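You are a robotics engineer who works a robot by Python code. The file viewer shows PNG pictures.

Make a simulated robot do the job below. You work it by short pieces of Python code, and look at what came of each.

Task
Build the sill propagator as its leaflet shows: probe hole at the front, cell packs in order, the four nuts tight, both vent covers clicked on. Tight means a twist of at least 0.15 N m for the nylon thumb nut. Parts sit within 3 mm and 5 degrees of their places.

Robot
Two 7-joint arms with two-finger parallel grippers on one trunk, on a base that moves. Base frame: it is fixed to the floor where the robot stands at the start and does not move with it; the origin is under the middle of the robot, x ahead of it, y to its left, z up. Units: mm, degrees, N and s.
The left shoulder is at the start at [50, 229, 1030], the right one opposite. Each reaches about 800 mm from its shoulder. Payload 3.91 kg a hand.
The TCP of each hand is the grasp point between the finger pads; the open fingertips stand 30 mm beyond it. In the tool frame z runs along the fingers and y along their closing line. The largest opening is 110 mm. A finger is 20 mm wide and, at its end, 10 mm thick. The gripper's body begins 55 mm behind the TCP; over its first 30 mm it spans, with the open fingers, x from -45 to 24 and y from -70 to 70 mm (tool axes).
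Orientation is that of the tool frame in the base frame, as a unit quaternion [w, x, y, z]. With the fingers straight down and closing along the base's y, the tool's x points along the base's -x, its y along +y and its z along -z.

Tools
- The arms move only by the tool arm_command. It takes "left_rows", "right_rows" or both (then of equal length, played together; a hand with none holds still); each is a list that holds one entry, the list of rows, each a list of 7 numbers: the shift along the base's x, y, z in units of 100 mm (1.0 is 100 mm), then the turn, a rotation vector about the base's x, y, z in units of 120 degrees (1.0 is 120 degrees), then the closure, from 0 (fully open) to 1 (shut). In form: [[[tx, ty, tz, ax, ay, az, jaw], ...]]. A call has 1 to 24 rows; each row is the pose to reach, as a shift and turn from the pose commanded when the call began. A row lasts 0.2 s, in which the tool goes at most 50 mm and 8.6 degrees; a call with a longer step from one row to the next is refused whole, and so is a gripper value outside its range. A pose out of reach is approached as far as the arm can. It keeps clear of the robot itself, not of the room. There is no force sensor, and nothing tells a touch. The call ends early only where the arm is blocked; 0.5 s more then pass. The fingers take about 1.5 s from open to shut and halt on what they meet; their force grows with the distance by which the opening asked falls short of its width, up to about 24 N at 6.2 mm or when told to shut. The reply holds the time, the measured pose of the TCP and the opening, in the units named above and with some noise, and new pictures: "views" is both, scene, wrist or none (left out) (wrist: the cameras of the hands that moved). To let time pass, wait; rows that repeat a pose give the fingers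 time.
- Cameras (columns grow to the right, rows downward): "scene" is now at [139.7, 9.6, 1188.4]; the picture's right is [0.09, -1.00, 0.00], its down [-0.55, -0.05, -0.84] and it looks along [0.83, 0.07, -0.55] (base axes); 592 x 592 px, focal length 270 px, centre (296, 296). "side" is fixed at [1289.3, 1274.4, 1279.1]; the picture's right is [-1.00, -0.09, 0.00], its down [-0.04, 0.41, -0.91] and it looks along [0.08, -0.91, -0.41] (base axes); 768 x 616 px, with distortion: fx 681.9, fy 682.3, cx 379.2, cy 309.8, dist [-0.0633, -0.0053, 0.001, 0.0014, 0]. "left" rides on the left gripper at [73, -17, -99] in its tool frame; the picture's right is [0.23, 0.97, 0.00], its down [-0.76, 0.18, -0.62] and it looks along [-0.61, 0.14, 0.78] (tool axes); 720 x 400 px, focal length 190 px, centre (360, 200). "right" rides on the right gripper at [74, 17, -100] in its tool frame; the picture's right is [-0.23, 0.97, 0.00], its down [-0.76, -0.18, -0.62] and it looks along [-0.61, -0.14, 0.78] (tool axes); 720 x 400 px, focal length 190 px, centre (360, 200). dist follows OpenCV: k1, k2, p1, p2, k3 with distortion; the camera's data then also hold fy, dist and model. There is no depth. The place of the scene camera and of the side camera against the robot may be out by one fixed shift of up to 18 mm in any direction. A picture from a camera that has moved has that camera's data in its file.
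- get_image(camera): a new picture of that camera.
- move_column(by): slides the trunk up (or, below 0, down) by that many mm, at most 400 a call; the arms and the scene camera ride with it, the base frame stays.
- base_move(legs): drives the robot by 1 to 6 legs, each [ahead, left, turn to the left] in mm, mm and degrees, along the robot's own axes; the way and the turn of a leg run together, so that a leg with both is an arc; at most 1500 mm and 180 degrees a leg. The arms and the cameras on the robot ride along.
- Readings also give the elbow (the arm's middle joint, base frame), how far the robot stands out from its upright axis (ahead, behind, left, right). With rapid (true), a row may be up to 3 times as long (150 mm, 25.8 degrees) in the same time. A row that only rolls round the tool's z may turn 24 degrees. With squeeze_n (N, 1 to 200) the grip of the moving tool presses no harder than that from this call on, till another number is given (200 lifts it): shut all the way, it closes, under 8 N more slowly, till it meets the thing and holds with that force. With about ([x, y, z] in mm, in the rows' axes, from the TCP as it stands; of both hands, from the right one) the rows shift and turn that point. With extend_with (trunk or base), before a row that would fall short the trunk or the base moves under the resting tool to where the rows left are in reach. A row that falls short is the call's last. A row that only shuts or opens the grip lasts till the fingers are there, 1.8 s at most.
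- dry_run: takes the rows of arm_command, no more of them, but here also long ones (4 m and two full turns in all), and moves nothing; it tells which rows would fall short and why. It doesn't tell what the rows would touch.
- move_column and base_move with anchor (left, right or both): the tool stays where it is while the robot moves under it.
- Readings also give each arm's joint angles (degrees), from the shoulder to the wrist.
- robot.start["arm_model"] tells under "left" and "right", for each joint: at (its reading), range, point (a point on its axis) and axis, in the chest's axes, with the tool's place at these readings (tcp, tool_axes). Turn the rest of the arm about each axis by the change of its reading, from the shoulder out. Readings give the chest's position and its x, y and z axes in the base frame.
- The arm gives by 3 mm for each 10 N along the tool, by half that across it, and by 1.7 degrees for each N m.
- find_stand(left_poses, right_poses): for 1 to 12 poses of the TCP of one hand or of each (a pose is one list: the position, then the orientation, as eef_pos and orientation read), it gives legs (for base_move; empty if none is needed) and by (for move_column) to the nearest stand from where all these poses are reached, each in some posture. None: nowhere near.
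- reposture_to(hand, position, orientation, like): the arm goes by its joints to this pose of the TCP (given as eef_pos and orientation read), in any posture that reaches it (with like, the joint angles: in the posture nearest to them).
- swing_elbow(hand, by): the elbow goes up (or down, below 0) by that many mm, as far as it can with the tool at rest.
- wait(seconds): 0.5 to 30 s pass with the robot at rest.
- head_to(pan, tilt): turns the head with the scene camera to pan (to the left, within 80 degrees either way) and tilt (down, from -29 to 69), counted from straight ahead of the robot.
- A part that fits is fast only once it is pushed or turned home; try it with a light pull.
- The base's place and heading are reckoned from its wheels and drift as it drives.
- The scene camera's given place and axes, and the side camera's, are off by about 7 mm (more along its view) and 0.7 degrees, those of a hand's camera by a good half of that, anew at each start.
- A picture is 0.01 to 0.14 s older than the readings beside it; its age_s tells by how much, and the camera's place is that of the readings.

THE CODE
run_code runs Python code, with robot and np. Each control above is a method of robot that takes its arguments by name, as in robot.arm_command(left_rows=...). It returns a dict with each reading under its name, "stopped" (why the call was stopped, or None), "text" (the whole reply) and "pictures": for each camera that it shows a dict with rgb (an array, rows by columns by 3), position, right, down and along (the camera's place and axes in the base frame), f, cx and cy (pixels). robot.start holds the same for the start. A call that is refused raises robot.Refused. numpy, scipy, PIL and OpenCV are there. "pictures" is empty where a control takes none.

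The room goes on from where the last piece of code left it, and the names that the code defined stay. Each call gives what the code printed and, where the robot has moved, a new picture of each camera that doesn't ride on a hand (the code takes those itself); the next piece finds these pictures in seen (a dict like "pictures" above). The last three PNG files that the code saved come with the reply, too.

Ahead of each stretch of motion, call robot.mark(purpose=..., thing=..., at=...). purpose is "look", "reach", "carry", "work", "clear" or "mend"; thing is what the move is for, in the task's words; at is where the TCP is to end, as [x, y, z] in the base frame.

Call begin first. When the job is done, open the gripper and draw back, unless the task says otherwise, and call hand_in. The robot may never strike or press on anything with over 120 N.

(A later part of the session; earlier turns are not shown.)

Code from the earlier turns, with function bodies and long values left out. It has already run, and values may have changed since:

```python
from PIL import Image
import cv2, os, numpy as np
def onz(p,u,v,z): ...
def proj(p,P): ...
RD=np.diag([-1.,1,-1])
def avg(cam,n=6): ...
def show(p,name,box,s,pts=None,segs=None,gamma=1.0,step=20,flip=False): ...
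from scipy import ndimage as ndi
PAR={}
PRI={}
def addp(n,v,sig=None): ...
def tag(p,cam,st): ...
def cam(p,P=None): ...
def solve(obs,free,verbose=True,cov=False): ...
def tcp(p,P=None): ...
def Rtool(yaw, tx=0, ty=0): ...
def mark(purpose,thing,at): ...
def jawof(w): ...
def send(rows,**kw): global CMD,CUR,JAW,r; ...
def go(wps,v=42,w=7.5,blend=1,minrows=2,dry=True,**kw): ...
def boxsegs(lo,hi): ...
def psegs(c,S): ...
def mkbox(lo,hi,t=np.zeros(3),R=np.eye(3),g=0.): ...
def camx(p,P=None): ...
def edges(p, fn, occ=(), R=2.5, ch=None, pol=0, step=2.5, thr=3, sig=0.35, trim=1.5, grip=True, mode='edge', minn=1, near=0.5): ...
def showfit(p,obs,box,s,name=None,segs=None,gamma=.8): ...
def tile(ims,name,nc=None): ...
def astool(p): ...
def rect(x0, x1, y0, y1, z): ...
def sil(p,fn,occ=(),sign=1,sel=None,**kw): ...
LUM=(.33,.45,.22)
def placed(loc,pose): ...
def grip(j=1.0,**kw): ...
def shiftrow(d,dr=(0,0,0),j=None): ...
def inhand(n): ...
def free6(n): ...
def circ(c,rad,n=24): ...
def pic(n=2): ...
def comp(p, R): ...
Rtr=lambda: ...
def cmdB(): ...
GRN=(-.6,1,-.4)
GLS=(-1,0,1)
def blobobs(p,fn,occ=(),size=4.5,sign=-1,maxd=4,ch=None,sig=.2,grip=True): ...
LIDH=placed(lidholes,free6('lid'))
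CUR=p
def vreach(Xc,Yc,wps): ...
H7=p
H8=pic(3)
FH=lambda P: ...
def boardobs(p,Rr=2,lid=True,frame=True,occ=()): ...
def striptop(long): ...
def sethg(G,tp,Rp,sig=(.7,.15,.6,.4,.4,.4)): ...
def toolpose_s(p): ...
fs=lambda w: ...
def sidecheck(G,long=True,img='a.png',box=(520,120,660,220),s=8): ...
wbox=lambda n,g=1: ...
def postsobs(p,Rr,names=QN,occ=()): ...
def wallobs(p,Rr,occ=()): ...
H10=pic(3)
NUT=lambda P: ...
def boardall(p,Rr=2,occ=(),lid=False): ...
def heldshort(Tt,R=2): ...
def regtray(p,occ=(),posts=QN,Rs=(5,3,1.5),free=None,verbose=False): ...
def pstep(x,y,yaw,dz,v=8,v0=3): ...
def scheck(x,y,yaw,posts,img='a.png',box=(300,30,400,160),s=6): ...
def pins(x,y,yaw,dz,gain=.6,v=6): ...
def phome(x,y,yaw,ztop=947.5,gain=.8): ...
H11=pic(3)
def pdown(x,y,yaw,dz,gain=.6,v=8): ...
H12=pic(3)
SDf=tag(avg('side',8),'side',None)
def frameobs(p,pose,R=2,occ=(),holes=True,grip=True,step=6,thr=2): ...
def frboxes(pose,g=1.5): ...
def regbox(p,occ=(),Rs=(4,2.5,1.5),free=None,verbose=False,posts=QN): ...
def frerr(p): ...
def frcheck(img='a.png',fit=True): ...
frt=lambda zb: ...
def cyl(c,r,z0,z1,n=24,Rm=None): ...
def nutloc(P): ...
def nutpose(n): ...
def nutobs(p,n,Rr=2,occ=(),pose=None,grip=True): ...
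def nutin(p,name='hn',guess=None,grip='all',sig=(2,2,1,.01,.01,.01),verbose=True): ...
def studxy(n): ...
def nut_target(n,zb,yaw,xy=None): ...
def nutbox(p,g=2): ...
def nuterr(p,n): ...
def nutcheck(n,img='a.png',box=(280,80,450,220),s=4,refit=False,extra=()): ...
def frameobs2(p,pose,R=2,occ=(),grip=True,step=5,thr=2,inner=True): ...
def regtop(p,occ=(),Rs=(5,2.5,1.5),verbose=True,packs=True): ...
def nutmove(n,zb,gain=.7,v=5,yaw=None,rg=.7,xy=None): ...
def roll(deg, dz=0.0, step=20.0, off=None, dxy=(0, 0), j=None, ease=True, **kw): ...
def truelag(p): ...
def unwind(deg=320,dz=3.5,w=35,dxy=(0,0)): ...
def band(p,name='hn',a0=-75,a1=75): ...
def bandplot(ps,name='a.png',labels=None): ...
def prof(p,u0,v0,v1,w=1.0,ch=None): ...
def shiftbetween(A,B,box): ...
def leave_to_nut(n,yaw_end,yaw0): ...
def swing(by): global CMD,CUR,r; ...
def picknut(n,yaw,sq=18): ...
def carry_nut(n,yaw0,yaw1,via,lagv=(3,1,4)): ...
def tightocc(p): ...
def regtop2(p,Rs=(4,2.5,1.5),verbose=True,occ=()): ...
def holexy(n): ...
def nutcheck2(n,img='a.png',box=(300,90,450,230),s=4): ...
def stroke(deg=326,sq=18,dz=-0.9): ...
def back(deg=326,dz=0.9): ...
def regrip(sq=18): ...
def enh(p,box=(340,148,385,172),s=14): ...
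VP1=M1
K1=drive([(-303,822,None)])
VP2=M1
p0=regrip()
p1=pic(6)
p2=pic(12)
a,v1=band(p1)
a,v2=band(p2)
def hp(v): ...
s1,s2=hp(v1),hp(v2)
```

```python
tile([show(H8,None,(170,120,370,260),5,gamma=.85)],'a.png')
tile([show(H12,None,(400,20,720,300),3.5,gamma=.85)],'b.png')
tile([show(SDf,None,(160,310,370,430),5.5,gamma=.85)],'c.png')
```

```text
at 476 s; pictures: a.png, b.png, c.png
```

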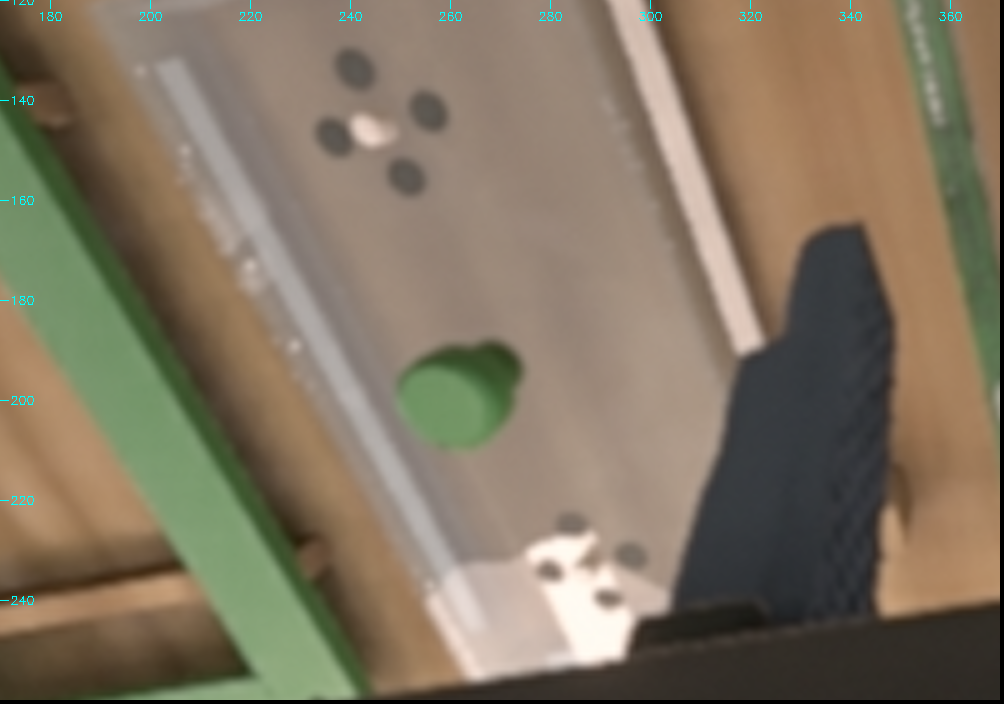

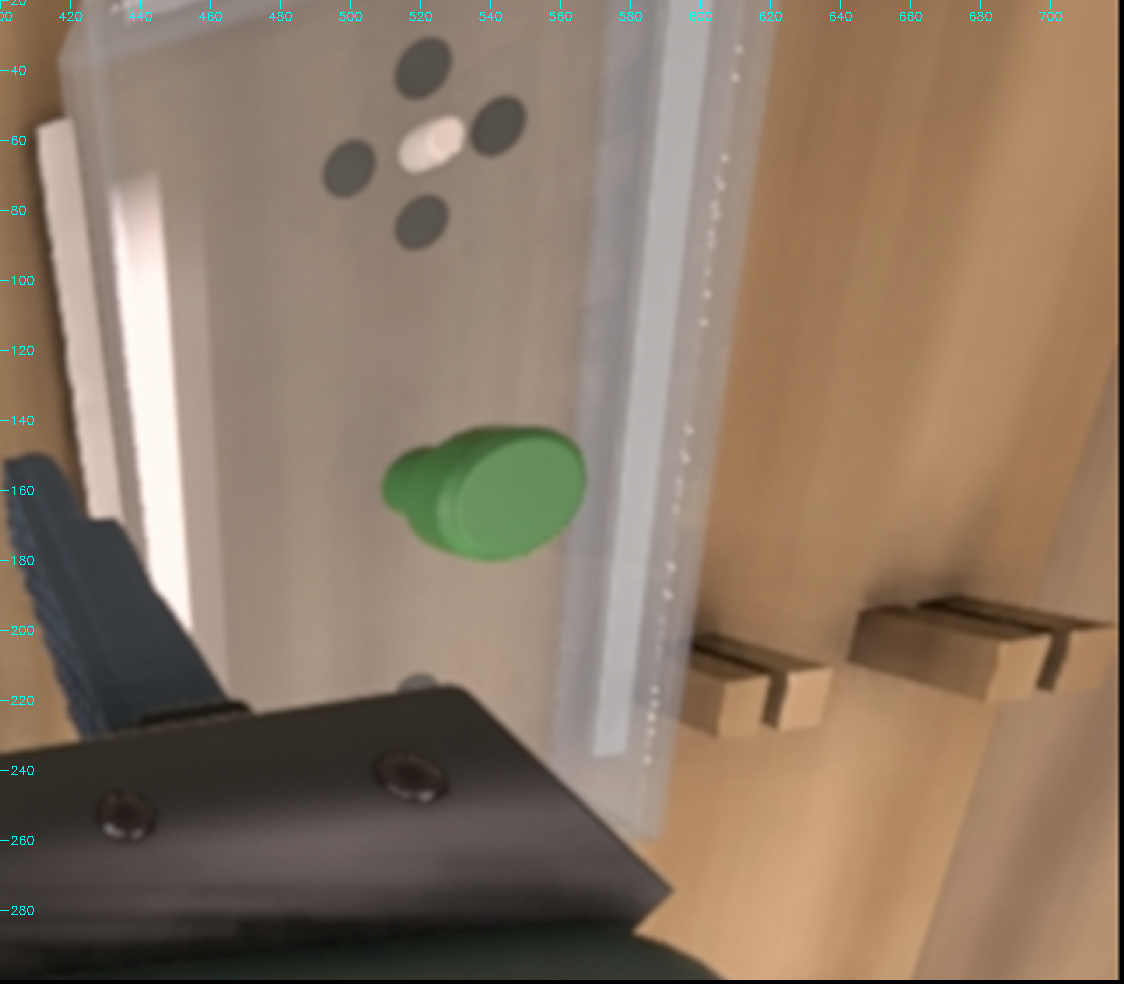

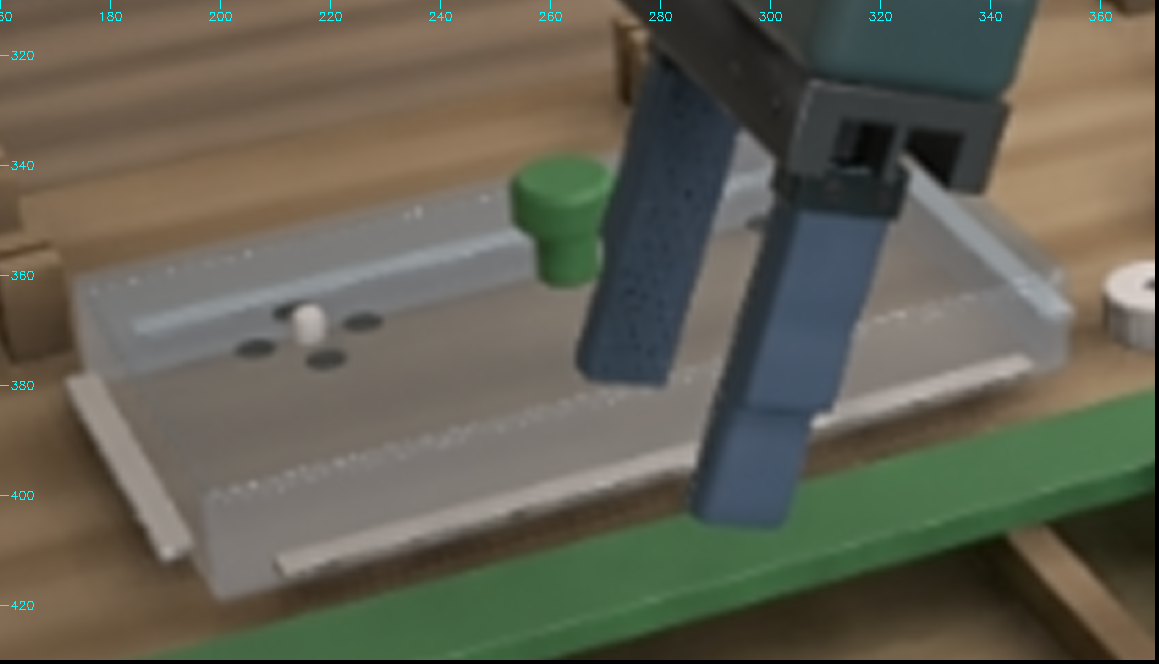

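```python
addp('lidd',[58.5,108.5,29.5,21,6,92,40,2],[3,3,2,3,2,8,8,1])
addp('knob',[6.5,11,12,26],[2,2,4,3])
def lidbox(P): d=P['lidd']; return boxsegs([-d[0],-d[1],-d[2]],[d[0],d[1],0])
def ledges(P):
    d=P['lidd']; z=-d[3]
    return np.concatenate([rect(-d[0]-d[4],-d[0],-d[5],d[5],z),rect(d[0],d[0]+d[4],-d[5],d[5],z),rect(-d[6],d[6],-d[1]-d[4],-d[1],z),rect(-d[6],d[6],d[1],d[1]+d[4],z)])
def knobsegs(P):
    k=P['knob']; return np.concatenate([circ((0,0,0),k[0]),circ((0,0,k[2]),k[1]),circ((0,0,k[3]),k[1])])
def lidsegs(P): return np.concatenate([lidbox(P),ledges(P),knobsegs(P)])
LP=free6('lid')
SL=avg('side',8)
```

```text
at 476 s; pictures: none, as the robot has not moved
```

```python
tag(SL,'side',SDf['st']); SL['jit']='jSL'; addp('jSL',np.zeros(6),[3,3,3,.3,.3,.3])
print(np.array(SL['position']),np.array(SDf['position']))
o=blobobs(SL,LIDH,size=3.5,maxd=4); print(len(o[0]['uv']), (o[0]['uv']-proj(cam(SL),o[0]['f'](PAR))).round(2))
S=placed(lidsegs,LP)(PAR)
tile([show(SL,None,(160,310,370,430),5.5,gamma=.85,segs=psegs(cam(SL),S))],'c.png')
tile([show(H12,None,(400,0,660,280),3.5,gamma=.85,segs=psegs(cam(H12),S))],'b.png')
tile([show(H8,None,(170,70,370,260),5,gamma=.85,segs=psegs(cam(H8),S))],'a.png')
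```

```text
[1289.2 1274.5 1279.1] [1289.2 1274.5 1279.1]
8 [[ 0.3  0. ]
 [-0.8  0.3]
 [ 0.4  0.1]
 [ 0.1  0.1]
 [ 0.3  0.2]
 [-1.5  0.2]
 [ 0.4  0.2]
 [ 0.4  0.2]]
at 476 s; pictures: c.png, b.png, a.png
```

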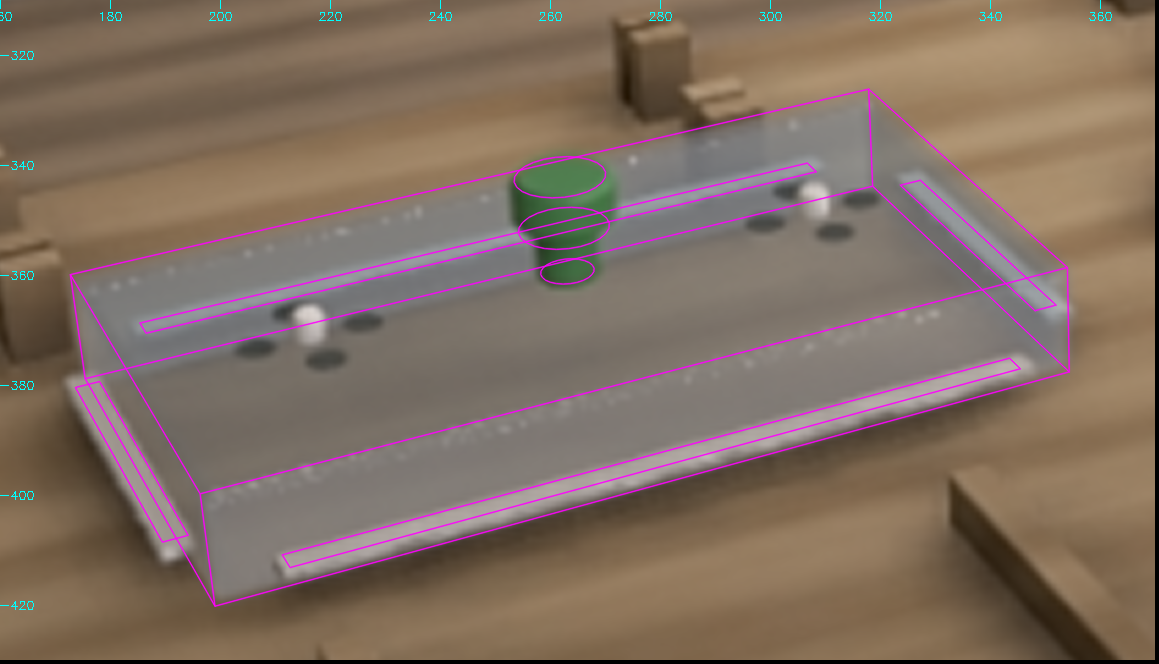

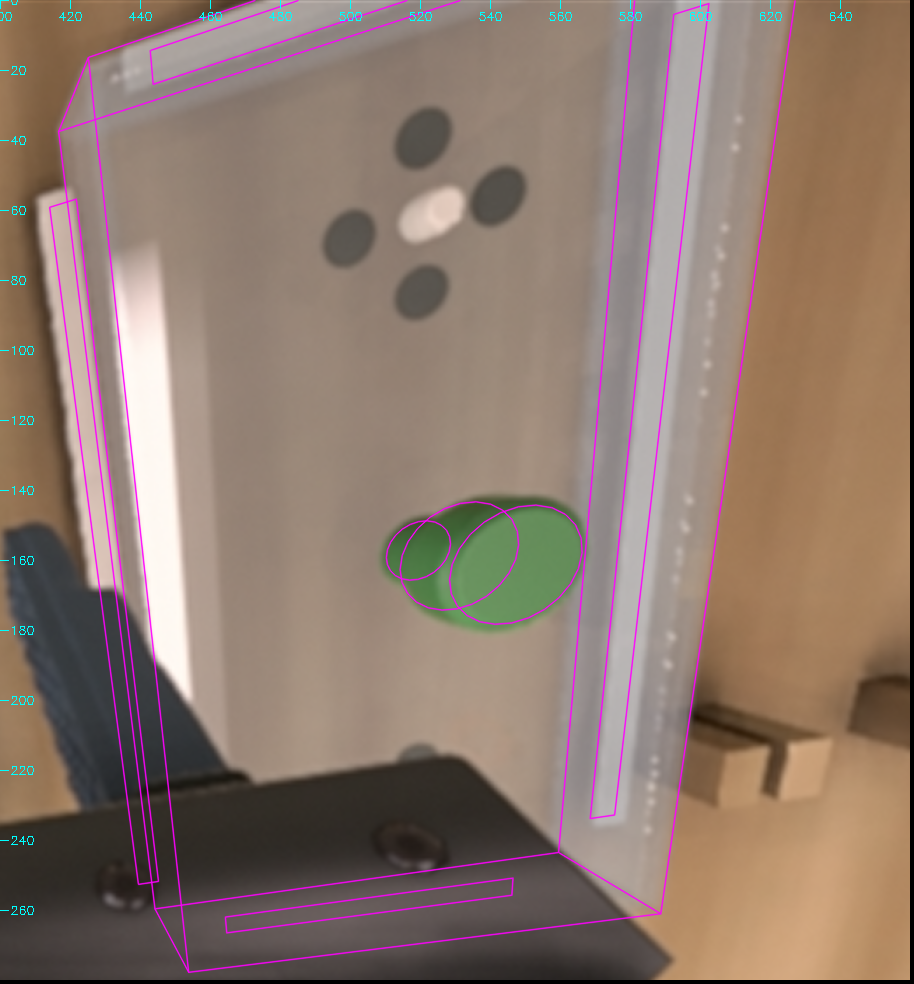

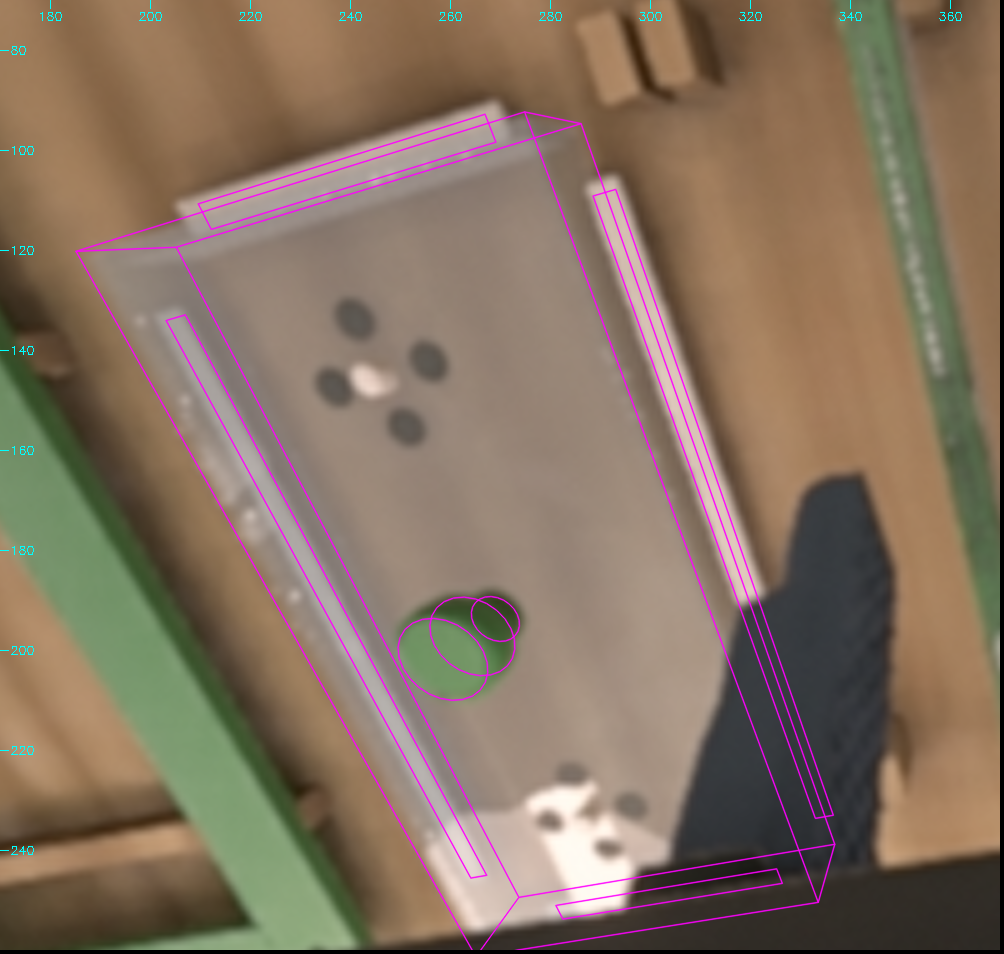

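```python
PAR['lidd'][:]=[58.5,108.5,29.5,21,8,94,44,2]; PAR['knob'][:]=[7.5,12.3,15,25]
def ledgeboxes(P):
    d=P['lidd']; z=-d[3]; t=d[7]
    return [([-d[0]-d[4],-d[5],z-t],[-d[0],d[5],z]),([d[0],-d[5],z-t],[d[0]+d[4],d[5],z]),([-d[6],-d[1]-d[4],z-t],[d[6],-d[1],z]),([-d[6],d[1],z-t],[d[6],d[1]+d[4],z])]
def capsegs(P): k=P['knob']; return np.concatenate([circ((0,0,k[2]+.5),k[1]),circ((0,0,k[3]-1),k[1])])
def knobbox(pose,g=2):
    t,R=pose(PAR); k=PAR['knob']; return mkbox([-k[1],-k[1],0],[k[1],k[1],k[3]],t,R,g)
def lidobs(p,pose,Rr=2,occ=(),grip=True,box=True,knob=True,holes=True):
    o=[]; occ=list(occ); KB=[knobbox(pose)]
    for i in range(4):
        o+=sil(p,placed(lambda P,i=i:boxsegs(*ledgeboxes(P)[i]),pose),occ+KB,R=Rr,ch=LUM,step=4,thr=2,sig=.4,grip=grip)
    if box: o+=sil(p,placed(lidbox,pose),occ+KB+[mkbox(*b,*pose(PAR),g=1.5) for b in ledgeboxes(PAR)],R=Rr,ch=GLS,step=4,thr=1.0,sig=.5,grip=grip)
    if knob:
        o+=sil(p,placed(capsegs,pose),occ,R=Rr,ch=GRN,step=2,thr=2,sig=.4,trim=0,grip=grip,sel=None)
    if holes: o+=blobobs(p,placed(lidh,pose),occ+KB,size=3.5,maxd=3,grip=grip)
    return o
lidh=lambda P:np.array([[x,s*65.8+y,0] for s in (-1,1) for x,y in [(-13.1,0),(13.1,0),(0,-13.1),(0,13.1)]],float)
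print(GLS,LUM,GRN)
for Rr in (2.5,1.5):
    O=[lidobs(p,LP,Rr) for p in (SL,H12,H8)]
    solve(sum(O,[]),['lidd','knob','jSL'])
S=placed(lidsegs,LP)(PAR)
tile([showfit(SL,O[0],(160,310,370,430),5.5)],'c.png')
tile([showfit(H12,O[1],(400,0,660,280),3.5)],'b.png')
tile([showfit(H8,O[2],(170,70,370,260),5)],'a.png')
```

```text
(-1, 0, 1) (0.33, 0.45, 0.22) (-0.6, 1, -0.4)
lidd [ 58.16 108.22  28.65  20.62   8.29  94.54  45.28   1.47] +- [0.04 0.05 0.4  0.08 0.08 0.2  0.19 0.11]
knob [ 6.5  12.08 14.97 26.55] +- [2.   0.09 0.21 0.14]
jSL [ 2.93  1.76  3.84  0.05  0.26 -0.13] +- [0.91 1.68 1.17 0.06 0.06 0.1 ]
n 676 med px 0.347 rms 0.525
lidd [ 58.16 108.22  28.53  20.6    8.28  94.47  45.3    1.4 ] +- [0.04 0.05 0.4  0.08 0.08 0.16 0.19 0.12]
knob [ 6.5  12.04 14.95 26.63] +- [2.   0.09 0.21 0.14]
jSL [ 2.96  1.39  4.16  0.06  0.27 -0.11] +- [0.91 1.67 1.17 0.06 0.06 0.1 ]
n 673 med px 0.358 rms 0.527
at 476 s; pictures: c.png, b.png, a.png
```

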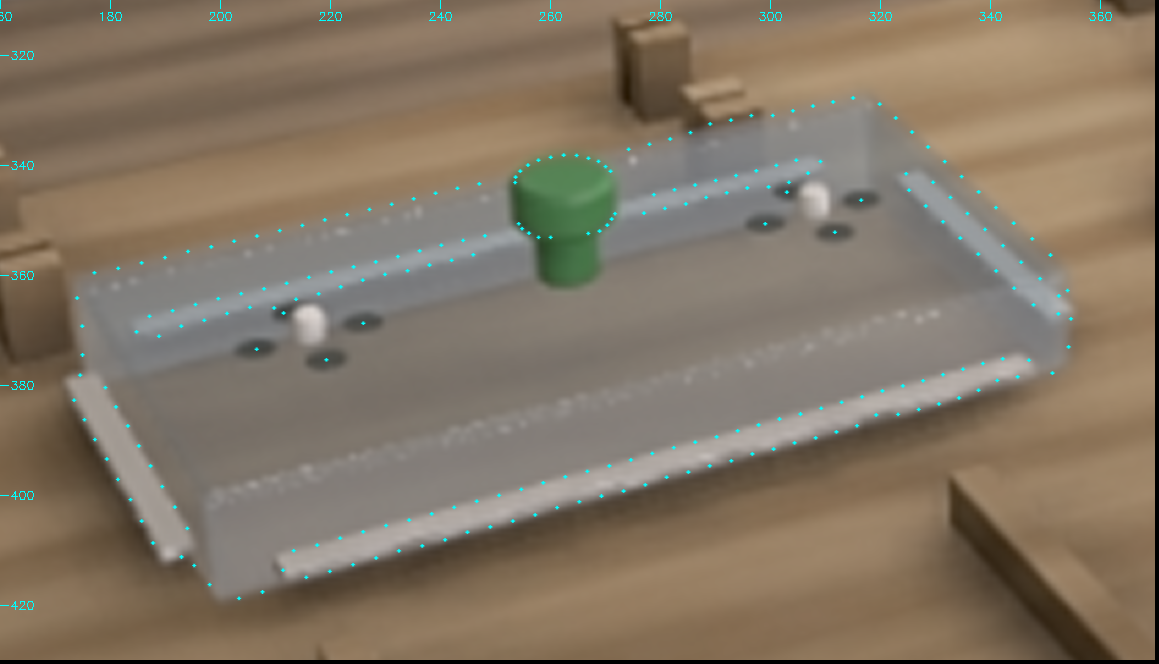

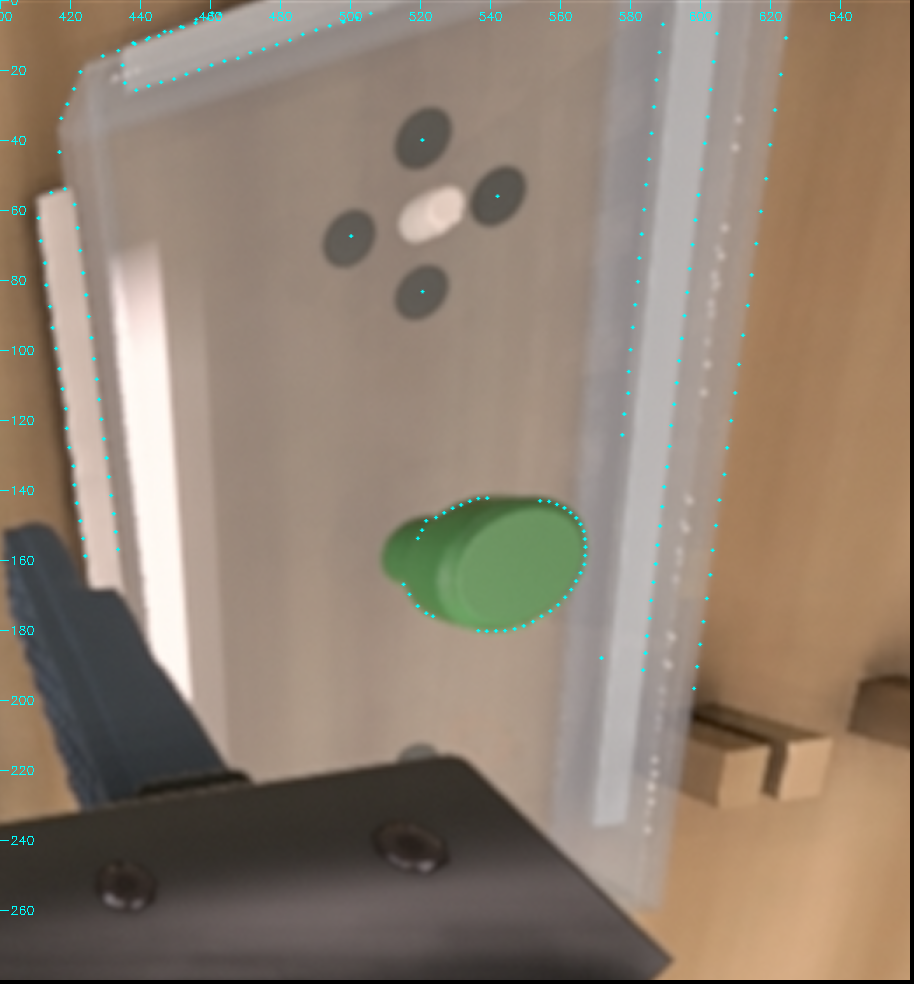

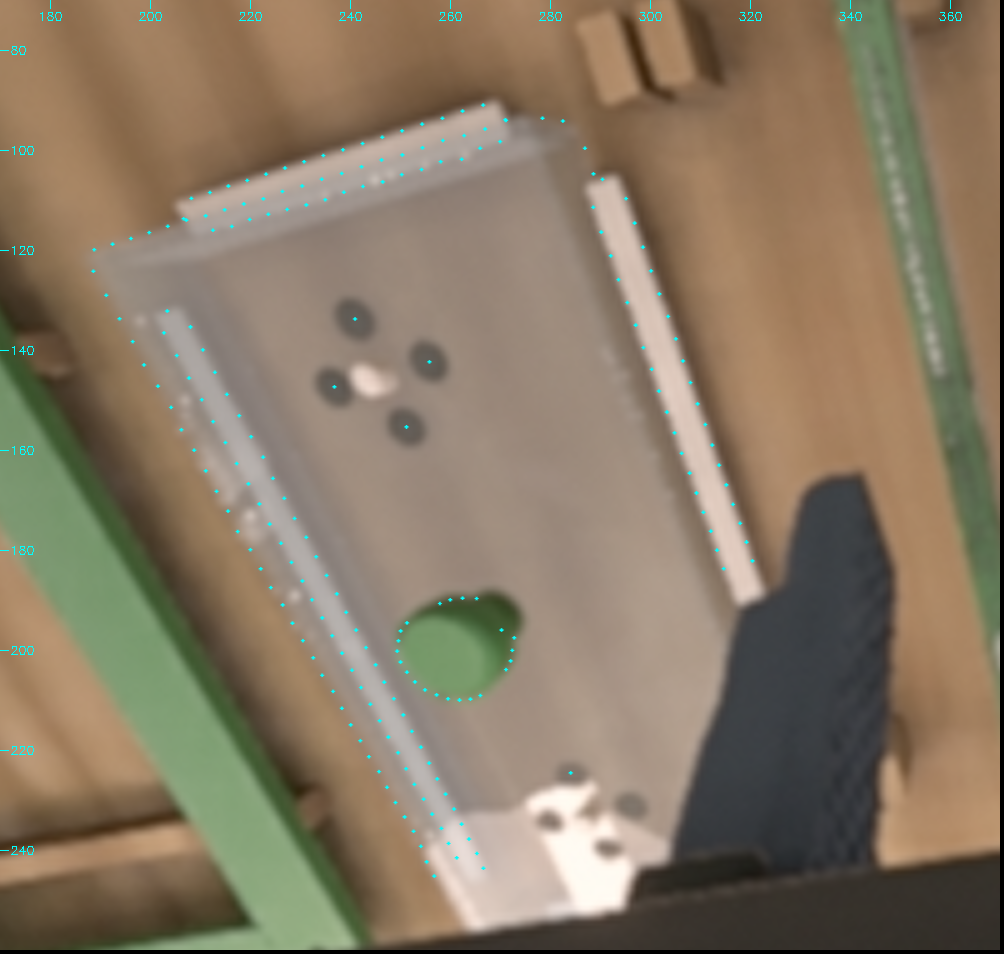

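```python
ims=[]
for p,c in [(VP1,(170,985,815)),(VP2,(170,985,815)),(VP2,(283,835,815)),(SL,(170,985,815)),(H10,(283,835,815)),(H10,(170,985,815))]:
    u=proj(cam(p),np.array([c]))[0]; ims.append(show(p,None,(int(u[0])-45,int(u[1])-45,int(u[0])+45,int(u[1])+45),4.4,gamma=.85))
tile(ims,'a.png',3)
```

```text
at 476 s; pictures: a.png
```

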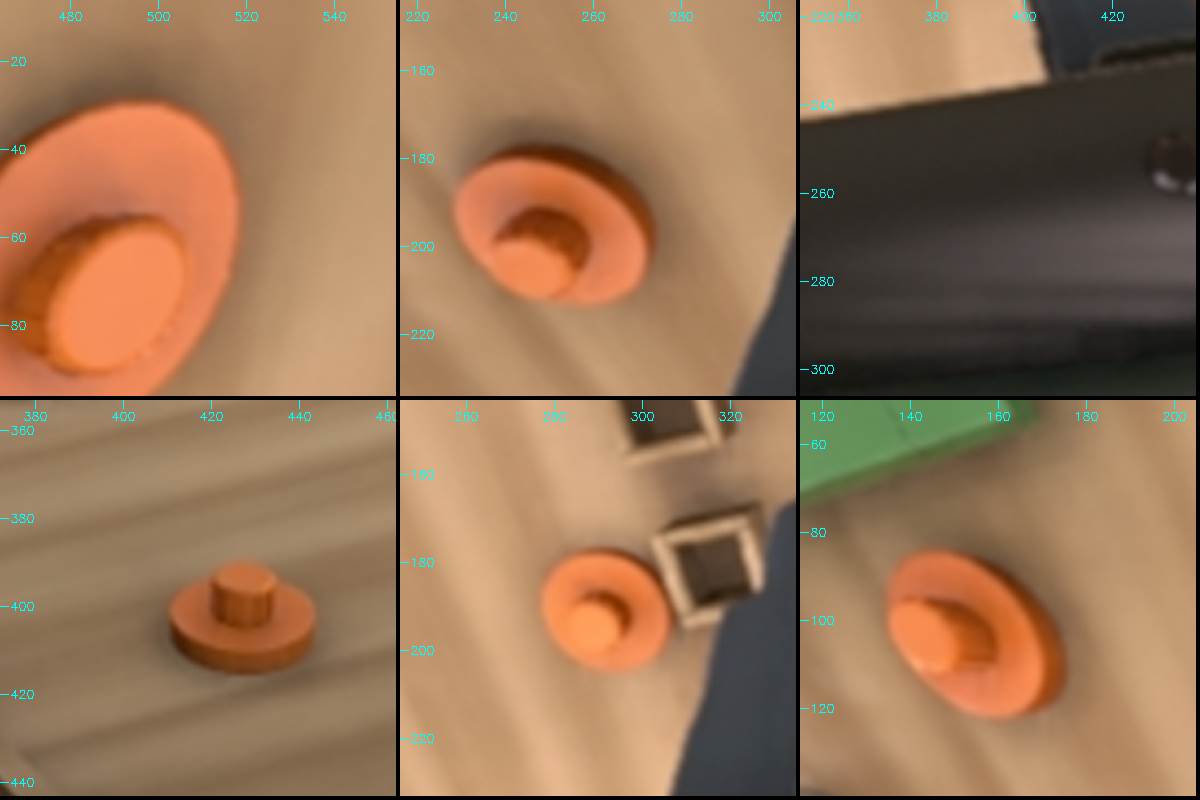

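```python
ORG=(1,-.7,-.3)
addp('vd',[20,6,8.5,17],[2,2,2,3])   # disc r, disc thickness, knob r, total height
a=onz(cam(SL),427,403,816); b=onz(cam(VP2),251,197,816); c=onz(cam(H10),291,191,816); print(a,b,c)
addp('v1',[a[0],a[1],810,0,0,0],[5,5,1,.01,.01,.01]); addp('v2',[c[0],c[1],810,0,0,0],[5,5,1,.01,.01,.01])
def vdisc(P): d=P['vd']; return np.concatenate([circ((0,0,0),d[0],32),circ((0,0,d[1]),d[0],32)])
def vknobtop(P): d=P['vd']; return circ((0,0,d[3]),d[2],20)
def vknobbase(P): d=P['vd']; return circ((0,0,d[1]),d[2],20)
def vsegs(P): return np.concatenate([vdisc(P),vknobtop(P),vknobbase(P)])
def ventobs(p,pose,Rr=2,occ=(),grip=True,knob=True):
    t,R=pose(PAR); d=PAR['vd']; KB=[mkbox([-d[2]]*2+[d[1]],[d[2]]*2+[d[3]],t,R,.5)]
    o=sil(p,placed(vdisc,pose),list(occ)+KB,R=Rr,ch=ORG,step=2,thr=2,sig=.35,trim=0,grip=grip)
    if knob:
        c=camx(p); v=R.T@(c['position']-t); v[2]=0; v/=np.linalg.norm(v)
        S=vknobtop(PAR); k=np.where(S.mean(1)[:,:2]@v[:2]>.3*d[2])[0]
        o+=edges(p,placed(lambda P:vknobtop(P)[k],pose),occ,R=Rr,ch=LUM,pol=0,step=2,thr=2,sig=.4,trim=0,grip=grip)
        o+=edges(p,placed(lambda P:vknobbase(P)[k],pose),occ,R=Rr,ch=LUM,pol=0,step=2,thr=2,sig=.4,trim=0,grip=grip)
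    return o
L=[(VP1,'v1'),(VP2,'v1'),(SL,'v1'),(H10,'v1'),(H10,'v2'),(H7,'v2'),(H11,'v2'),(K1,'v1')]
for Rr in (5,3,1.5):
    O=[ventobs(p,free6(n),Rr,knob=Rr<5) for p,n in L]
    solve(sum(O,[]),['vd','v1','v2'],verbose=Rr<2)
ims=[]
for (p,n),o in zip(L,O):
    u=proj(cam(p),PAR[n][None,:3]+[0,0,6])[0]; ims.append(showfit(p,o,(int(u[0])-40,int(u[1])-40,int(u[0])+40,int(u[1])+40),3.7,segs=placed(vsegs,free6(n))(PAR)))
tile(ims,'a.png',4)
```

```text
[152.7 981.7 816. ] [155.3 980.1 816. ] [282.1 831.1 816. ]
vd [20.88  1.26  8.71 12.67] +- [0.04 0.16 0.06 0.2 ]
v1 [154.21 979.1  814.99   0.     0.    -0.  ] +- [0.03 0.03 0.1  0.01 0.01 0.01]
v2 [282.16 829.91 813.73  -0.     0.     0.  ] +- [0.17 0.09 0.3  0.01 0.01 0.01]
n 406 med px 0.189 rms 0.443
at 476 s; pictures: a.png
```

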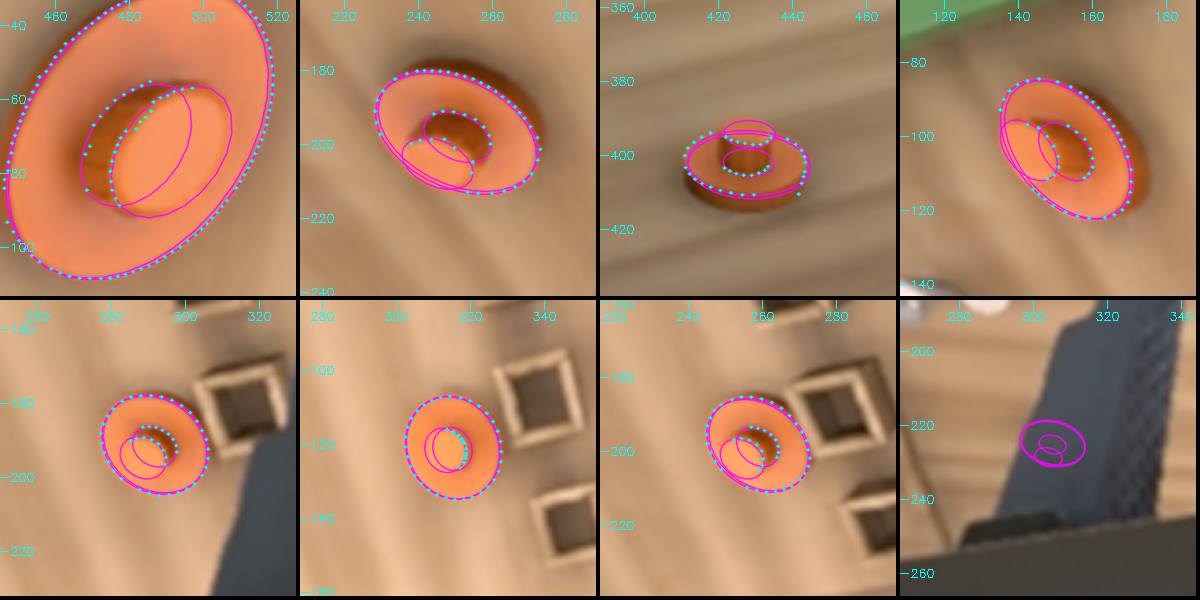

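```python
pc,Rc=cmdB(); print(pc)
mark('clear','thumb nut',pc+[3,0,50])
send([shiftrow([0,0,0],j=jawof(36)),shiftrow([0,0,0],j=jawof(38)),shiftrow([0,0,8],j=jawof(38)),shiftrow([2,3,32],j=jawof(38))])
hov=np.array([322.3-3,1136.2-1,839.1+75-3]); Rl=Rtool(180)
mark('reach','lid',[322.3,1136.2,874])
go([((342,580,1060),Rtool(146),jawof(42)),((345,780,1045),Rtool(160),jawof(46)),((hov[0],hov[1]-30,hov[2]+35),Rl,jawof(46)),(hov,Rl,jawof(46),25)])
p=pic(4); L1=p
tile([show(p,None,(100,0,620,300),2.2,gamma=.85,segs=psegs(cam(p),placed(lidsegs,LP)(PAR)))],'a.png')
```

```text
[330.3 513.5 987. ]
t 477.9 tcp [ 334.   517.7 1022.3] yaw 141.48 lag [1.75 1.25 3.35] [ 0.04 -0.74 -0.52] w 37.6 q [ 75 131 -96  88 -79  72  54] elb [  47.  463. 1293.] chest 1248.3
t 482.0 tcp [ 321.7 1134.8  914.7] yaw 179.35 lag [ 2.44 -0.39  3.57] [ 0.31 -0.73 -0.65] w 46.7 q [  70   38  -77   47 -102   79   70] elb [ 197.  868. 1161.] chest 1246.7
at 482 s; pictures: scene, side, a.png
```

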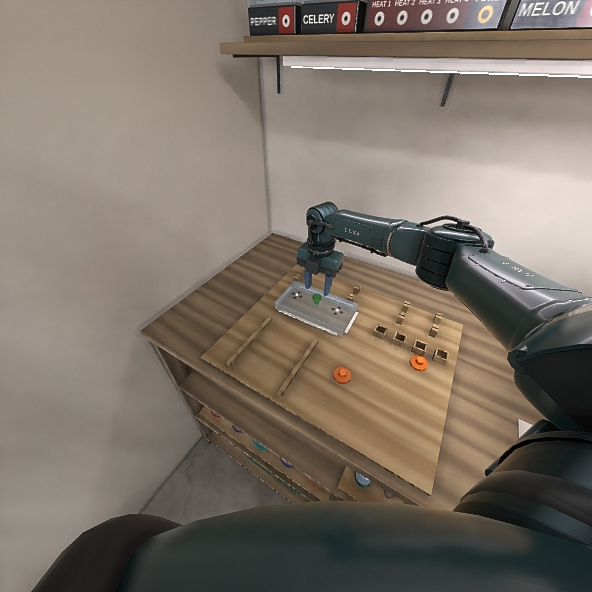

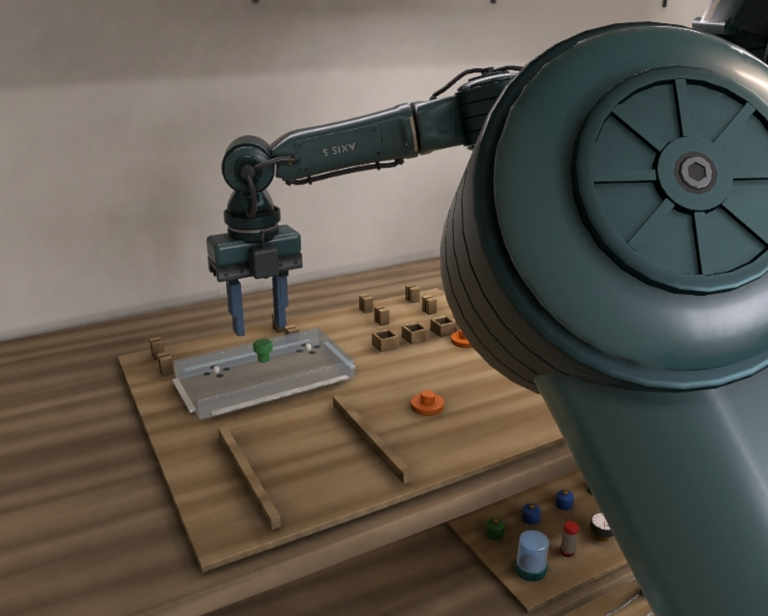

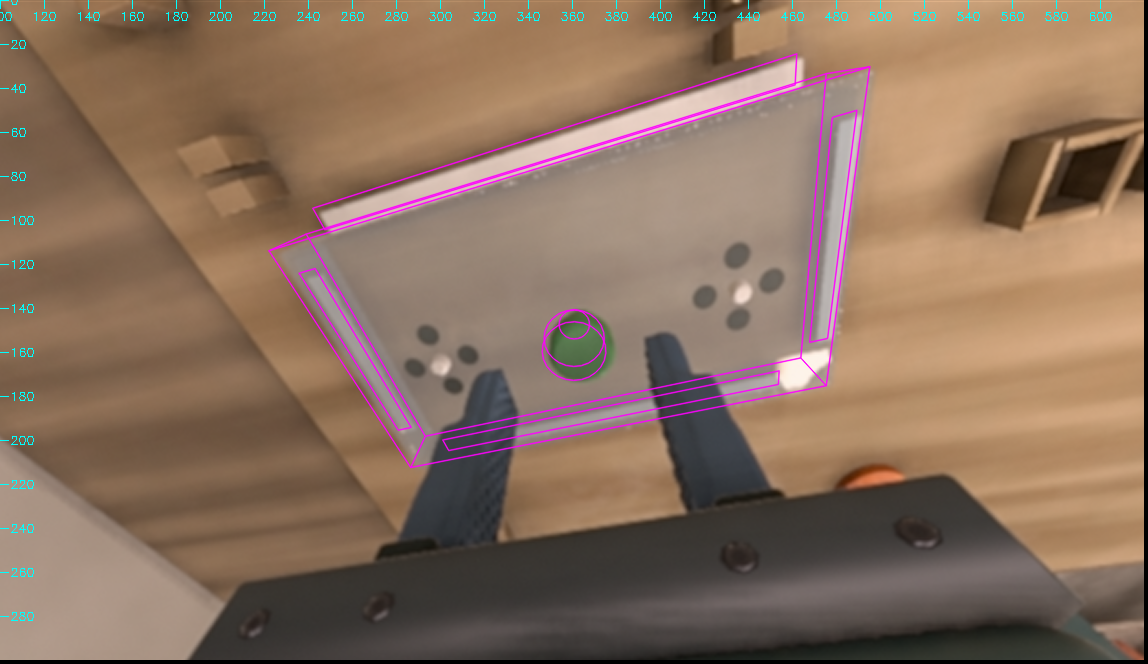

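```python
PRI[p['jit']][1][:]=[4,4,2,.2,.2,.4]
for Rr in (5,2.5,1.5):
    o=lidobs(p,LP,Rr); solve(o,[p['jit']],verbose=Rr<2)
t,R=tcp(p); print(t,R.round(3)); truelag(p)
print('knob in tool',(R.T@(PAR['lid'][:3]-t)).round(2))
tile([showfit(p,o,(200,10,520,230),3.5)],'a.png')
```

```text
j197 [ 1.01  2.76 -0.14 -0.19 -0.2  -0.26] +- [0.25 0.22 0.11 0.05 0.07 0.03]
n 348 med px 0.218 rms 0.544
[ 322.7 1137.6  914.5] [[ 1. -0.  0.]
 [-0. -1.  0.]
 [ 0. -0. -1.]]
true lag [3.5 2.4 3.4] [ 0.1 -0.9 -0.9]
knob in tool [-1.7  1.6 75.4]
at 482 s; pictures: a.png
```

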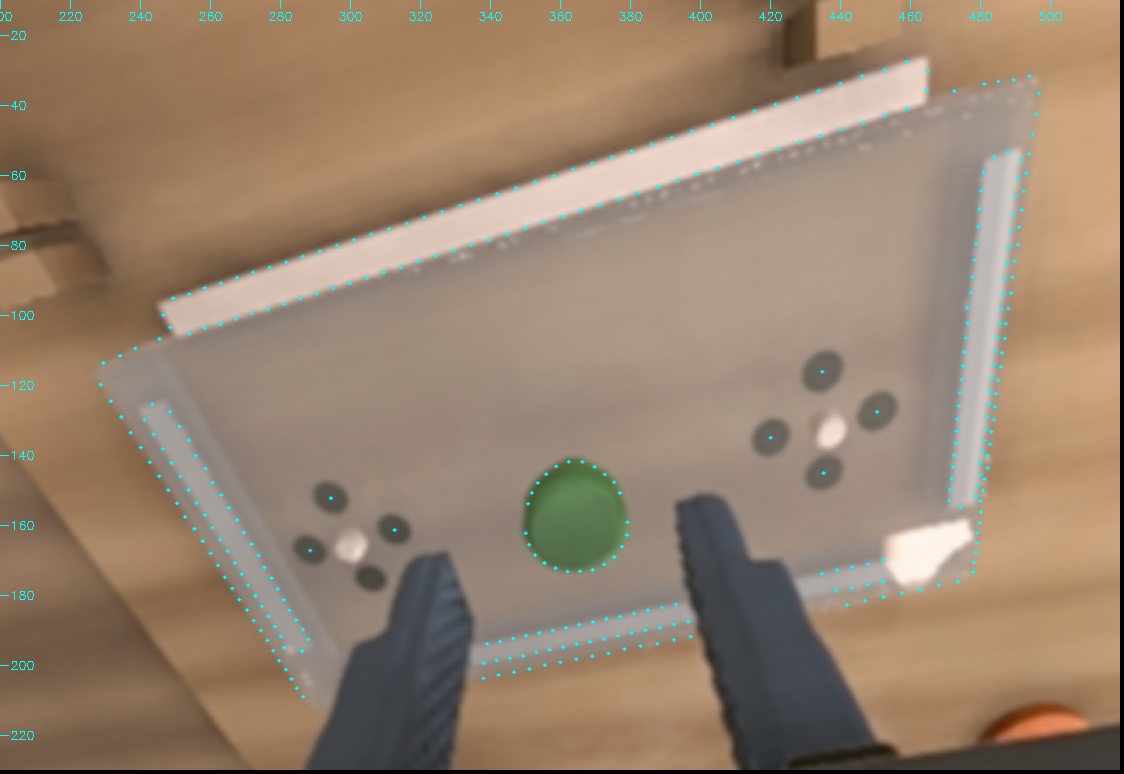

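```python
print(CUR is p)
CUR=p
pg,Rg=comp(PAR['lid'][:3]+[0,0,36],Rtool(180.2)); print(pg)
go([(pg+[0,0,12],Rg,jawof(38),20),(pg,Rg,jawof(34),8)])
p=pic(4); L2=p; PRI[p['jit']][1][:]=[4,4,2,.2,.2,.4]; PAR[p['jit']][:]=PAR[L1['jit']]
for Rr in (4,2.5,1.5):
    o=lidobs(p,LP,Rr); solve(o,[p['jit']],verbose=Rr<2)
t,R=tcp(p); k=R.T@(PAR['lid'][:3]-t); print('lid in tool',k.round(2), 'knob cap',(R.T@(PAR['lid'][:3]+[0,0,21]-t)).round(2)); truelag(p)
if np.abs(k[:2]).max()<2.5 and k[2]>32.5: grip(1.0,squeeze_n=200)
p=pic(4); L3=p
tile([showfit(L2,o,(160,0,560,240),2.8),show(p,None,(160,0,560,240),2.8,gamma=.8)],'a.png',1)
```

```text
True
[ 318.8 1133.8  871.7]
t 483.2 tcp [ 323.  1132.5  875.3] yaw -179.24 lag [ 4.17 -1.31  3.59] [ 0.55 -0.74 -0.35] w 34.3 q [  67   34  -77   40 -102   75   64] elb [ 183.  878. 1145.] chest 1246.7
j198 [ 0.52  3.07  0.06 -0.21 -0.19 -0.32] +- [0.15 0.14 0.08 0.04 0.06 0.02]
n 364 med px 0.304 rms 0.539
lid in tool [-1.2 -0.5 36.2] knob cap [-1.2 -0.6 15.2]
true lag [4.7 1.8 3.6] [ 0.3 -0.9 -0.7]
t 483.8 tcp [ 323.  1132.8  875.4] yaw -179.23 lag [ 4.22 -1.06  3.79] [ 0.57 -0.75 -0.35] w 25.2 q [  67   34  -77   40 -102   75   64] elb [ 183.  878. 1145.] chest 1246.7
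at 484 s; pictures: scene, side, a.png
```

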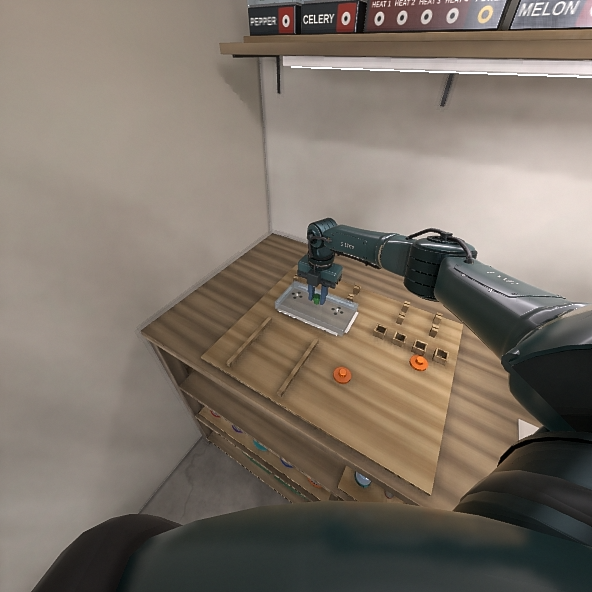

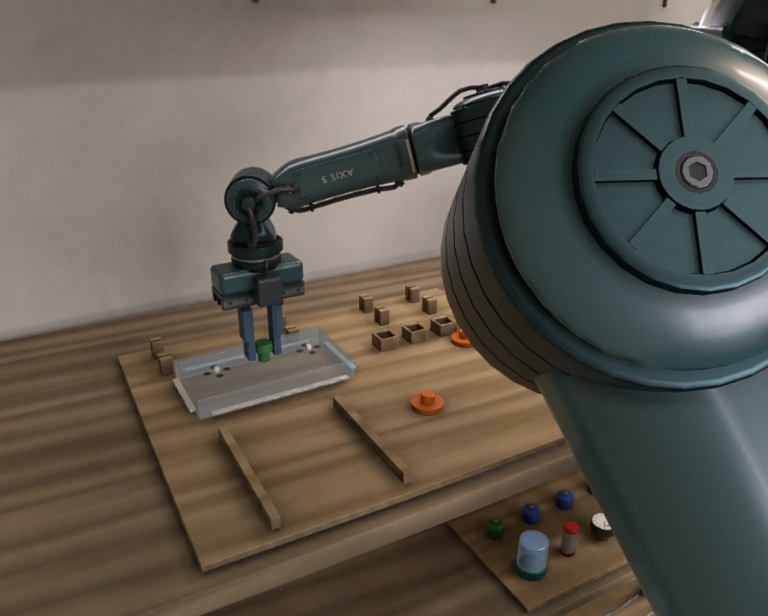

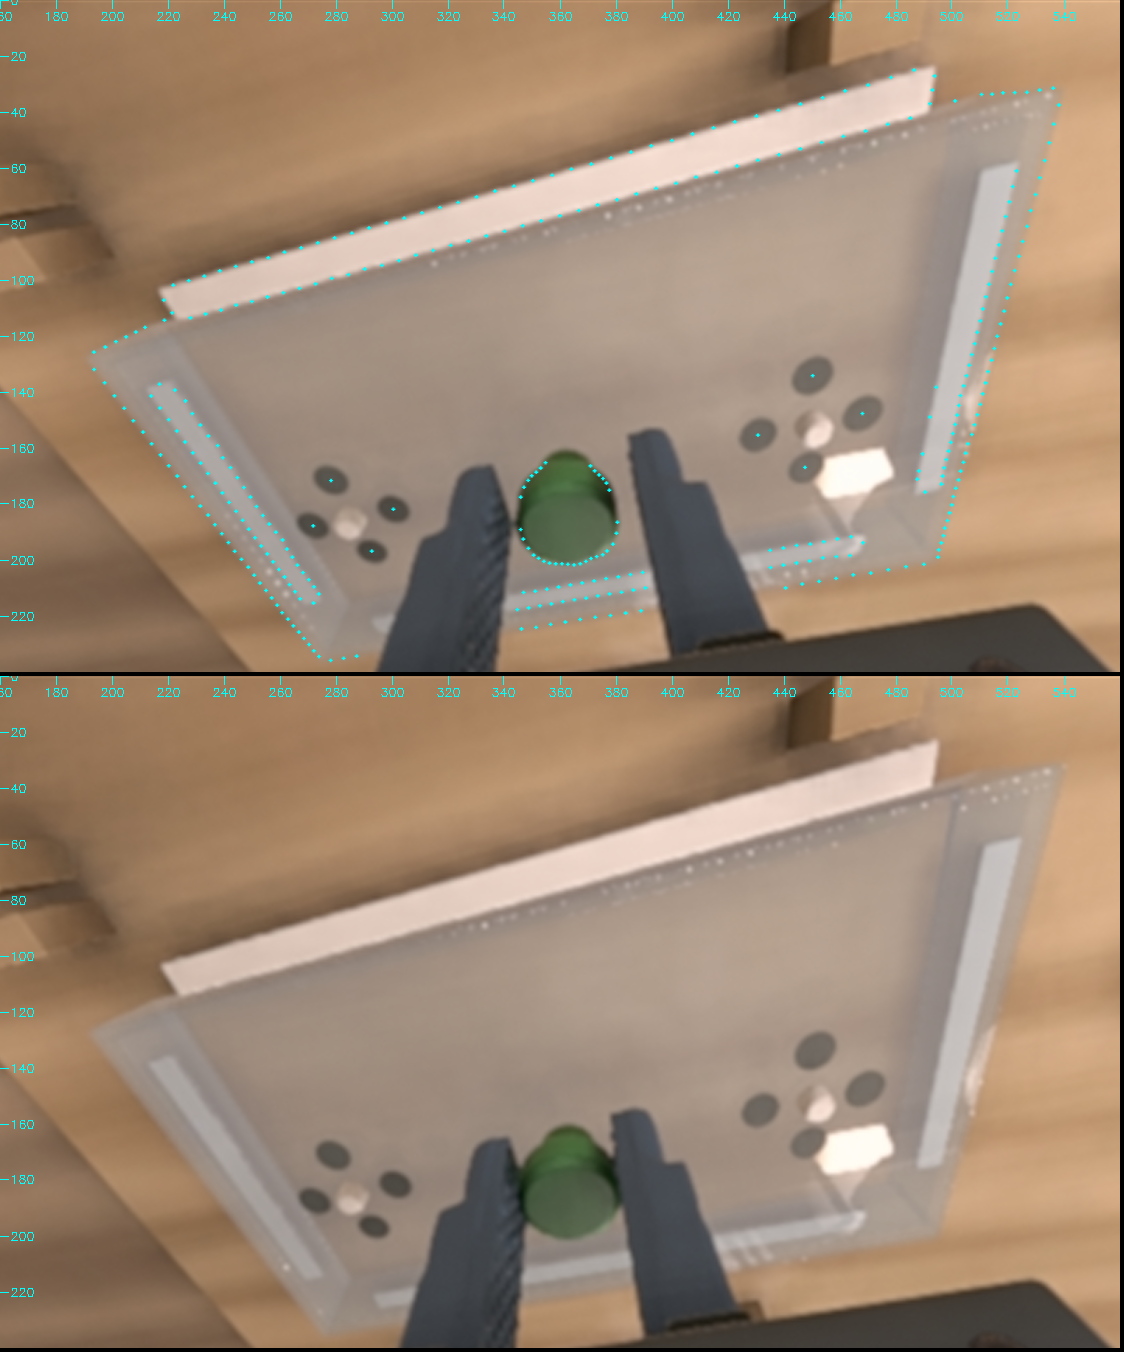

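```python
print(CUR['w'])
pc,Rc=cmdB()
mark('carry','lid',[405.1,389.1,1016])
Rb=Rtool(179.3)
go([(pc+[0,0,6],Rc,None,5),(pc+[0,-3,55],Rc,None,22),((345,1040,1010),Rb,None,36),((385,800,1066),Rb,None,40),((401,560,1066),Rb,None,36)])
p=pic(4); L4=p
addp('hl',[-1.2,0,36.2,0,0,0],[3,1,2,3,3,3]); print(RD)
T=astool(p)
for Rr in (5,2.5,1.5):
    o=lidobs(T,inhand('hl'),Rr,grip='all',box=False); solve(o,['hl'],verbose=Rr<2)
tile([showfit(T,o,(120,0,620,260),2.3)],'a.png')
```

```text
25.2
t 488.6 tcp [ 406.7  561.  1071.2] yaw 178.8 lag [5.68 1.03 5.25] [ 0.35 -0.76 -0.5 ] w 25.2 q [ 74 117 -84  73 -80  84  17] elb [ 113.  501. 1285.] chest 1249.7
[[-1.  0.  0.]
 [ 0.  1.  0.]
 [ 0.  0. -1.]]
hl [-1.54  0.28 35.7   0.1  -0.11 -0.2 ] +- [0.03 0.06 0.05 0.04 0.07 0.03]
n 262 med px 0.305 rms 0.63
at 489 s; pictures: scene, side, a.png
```

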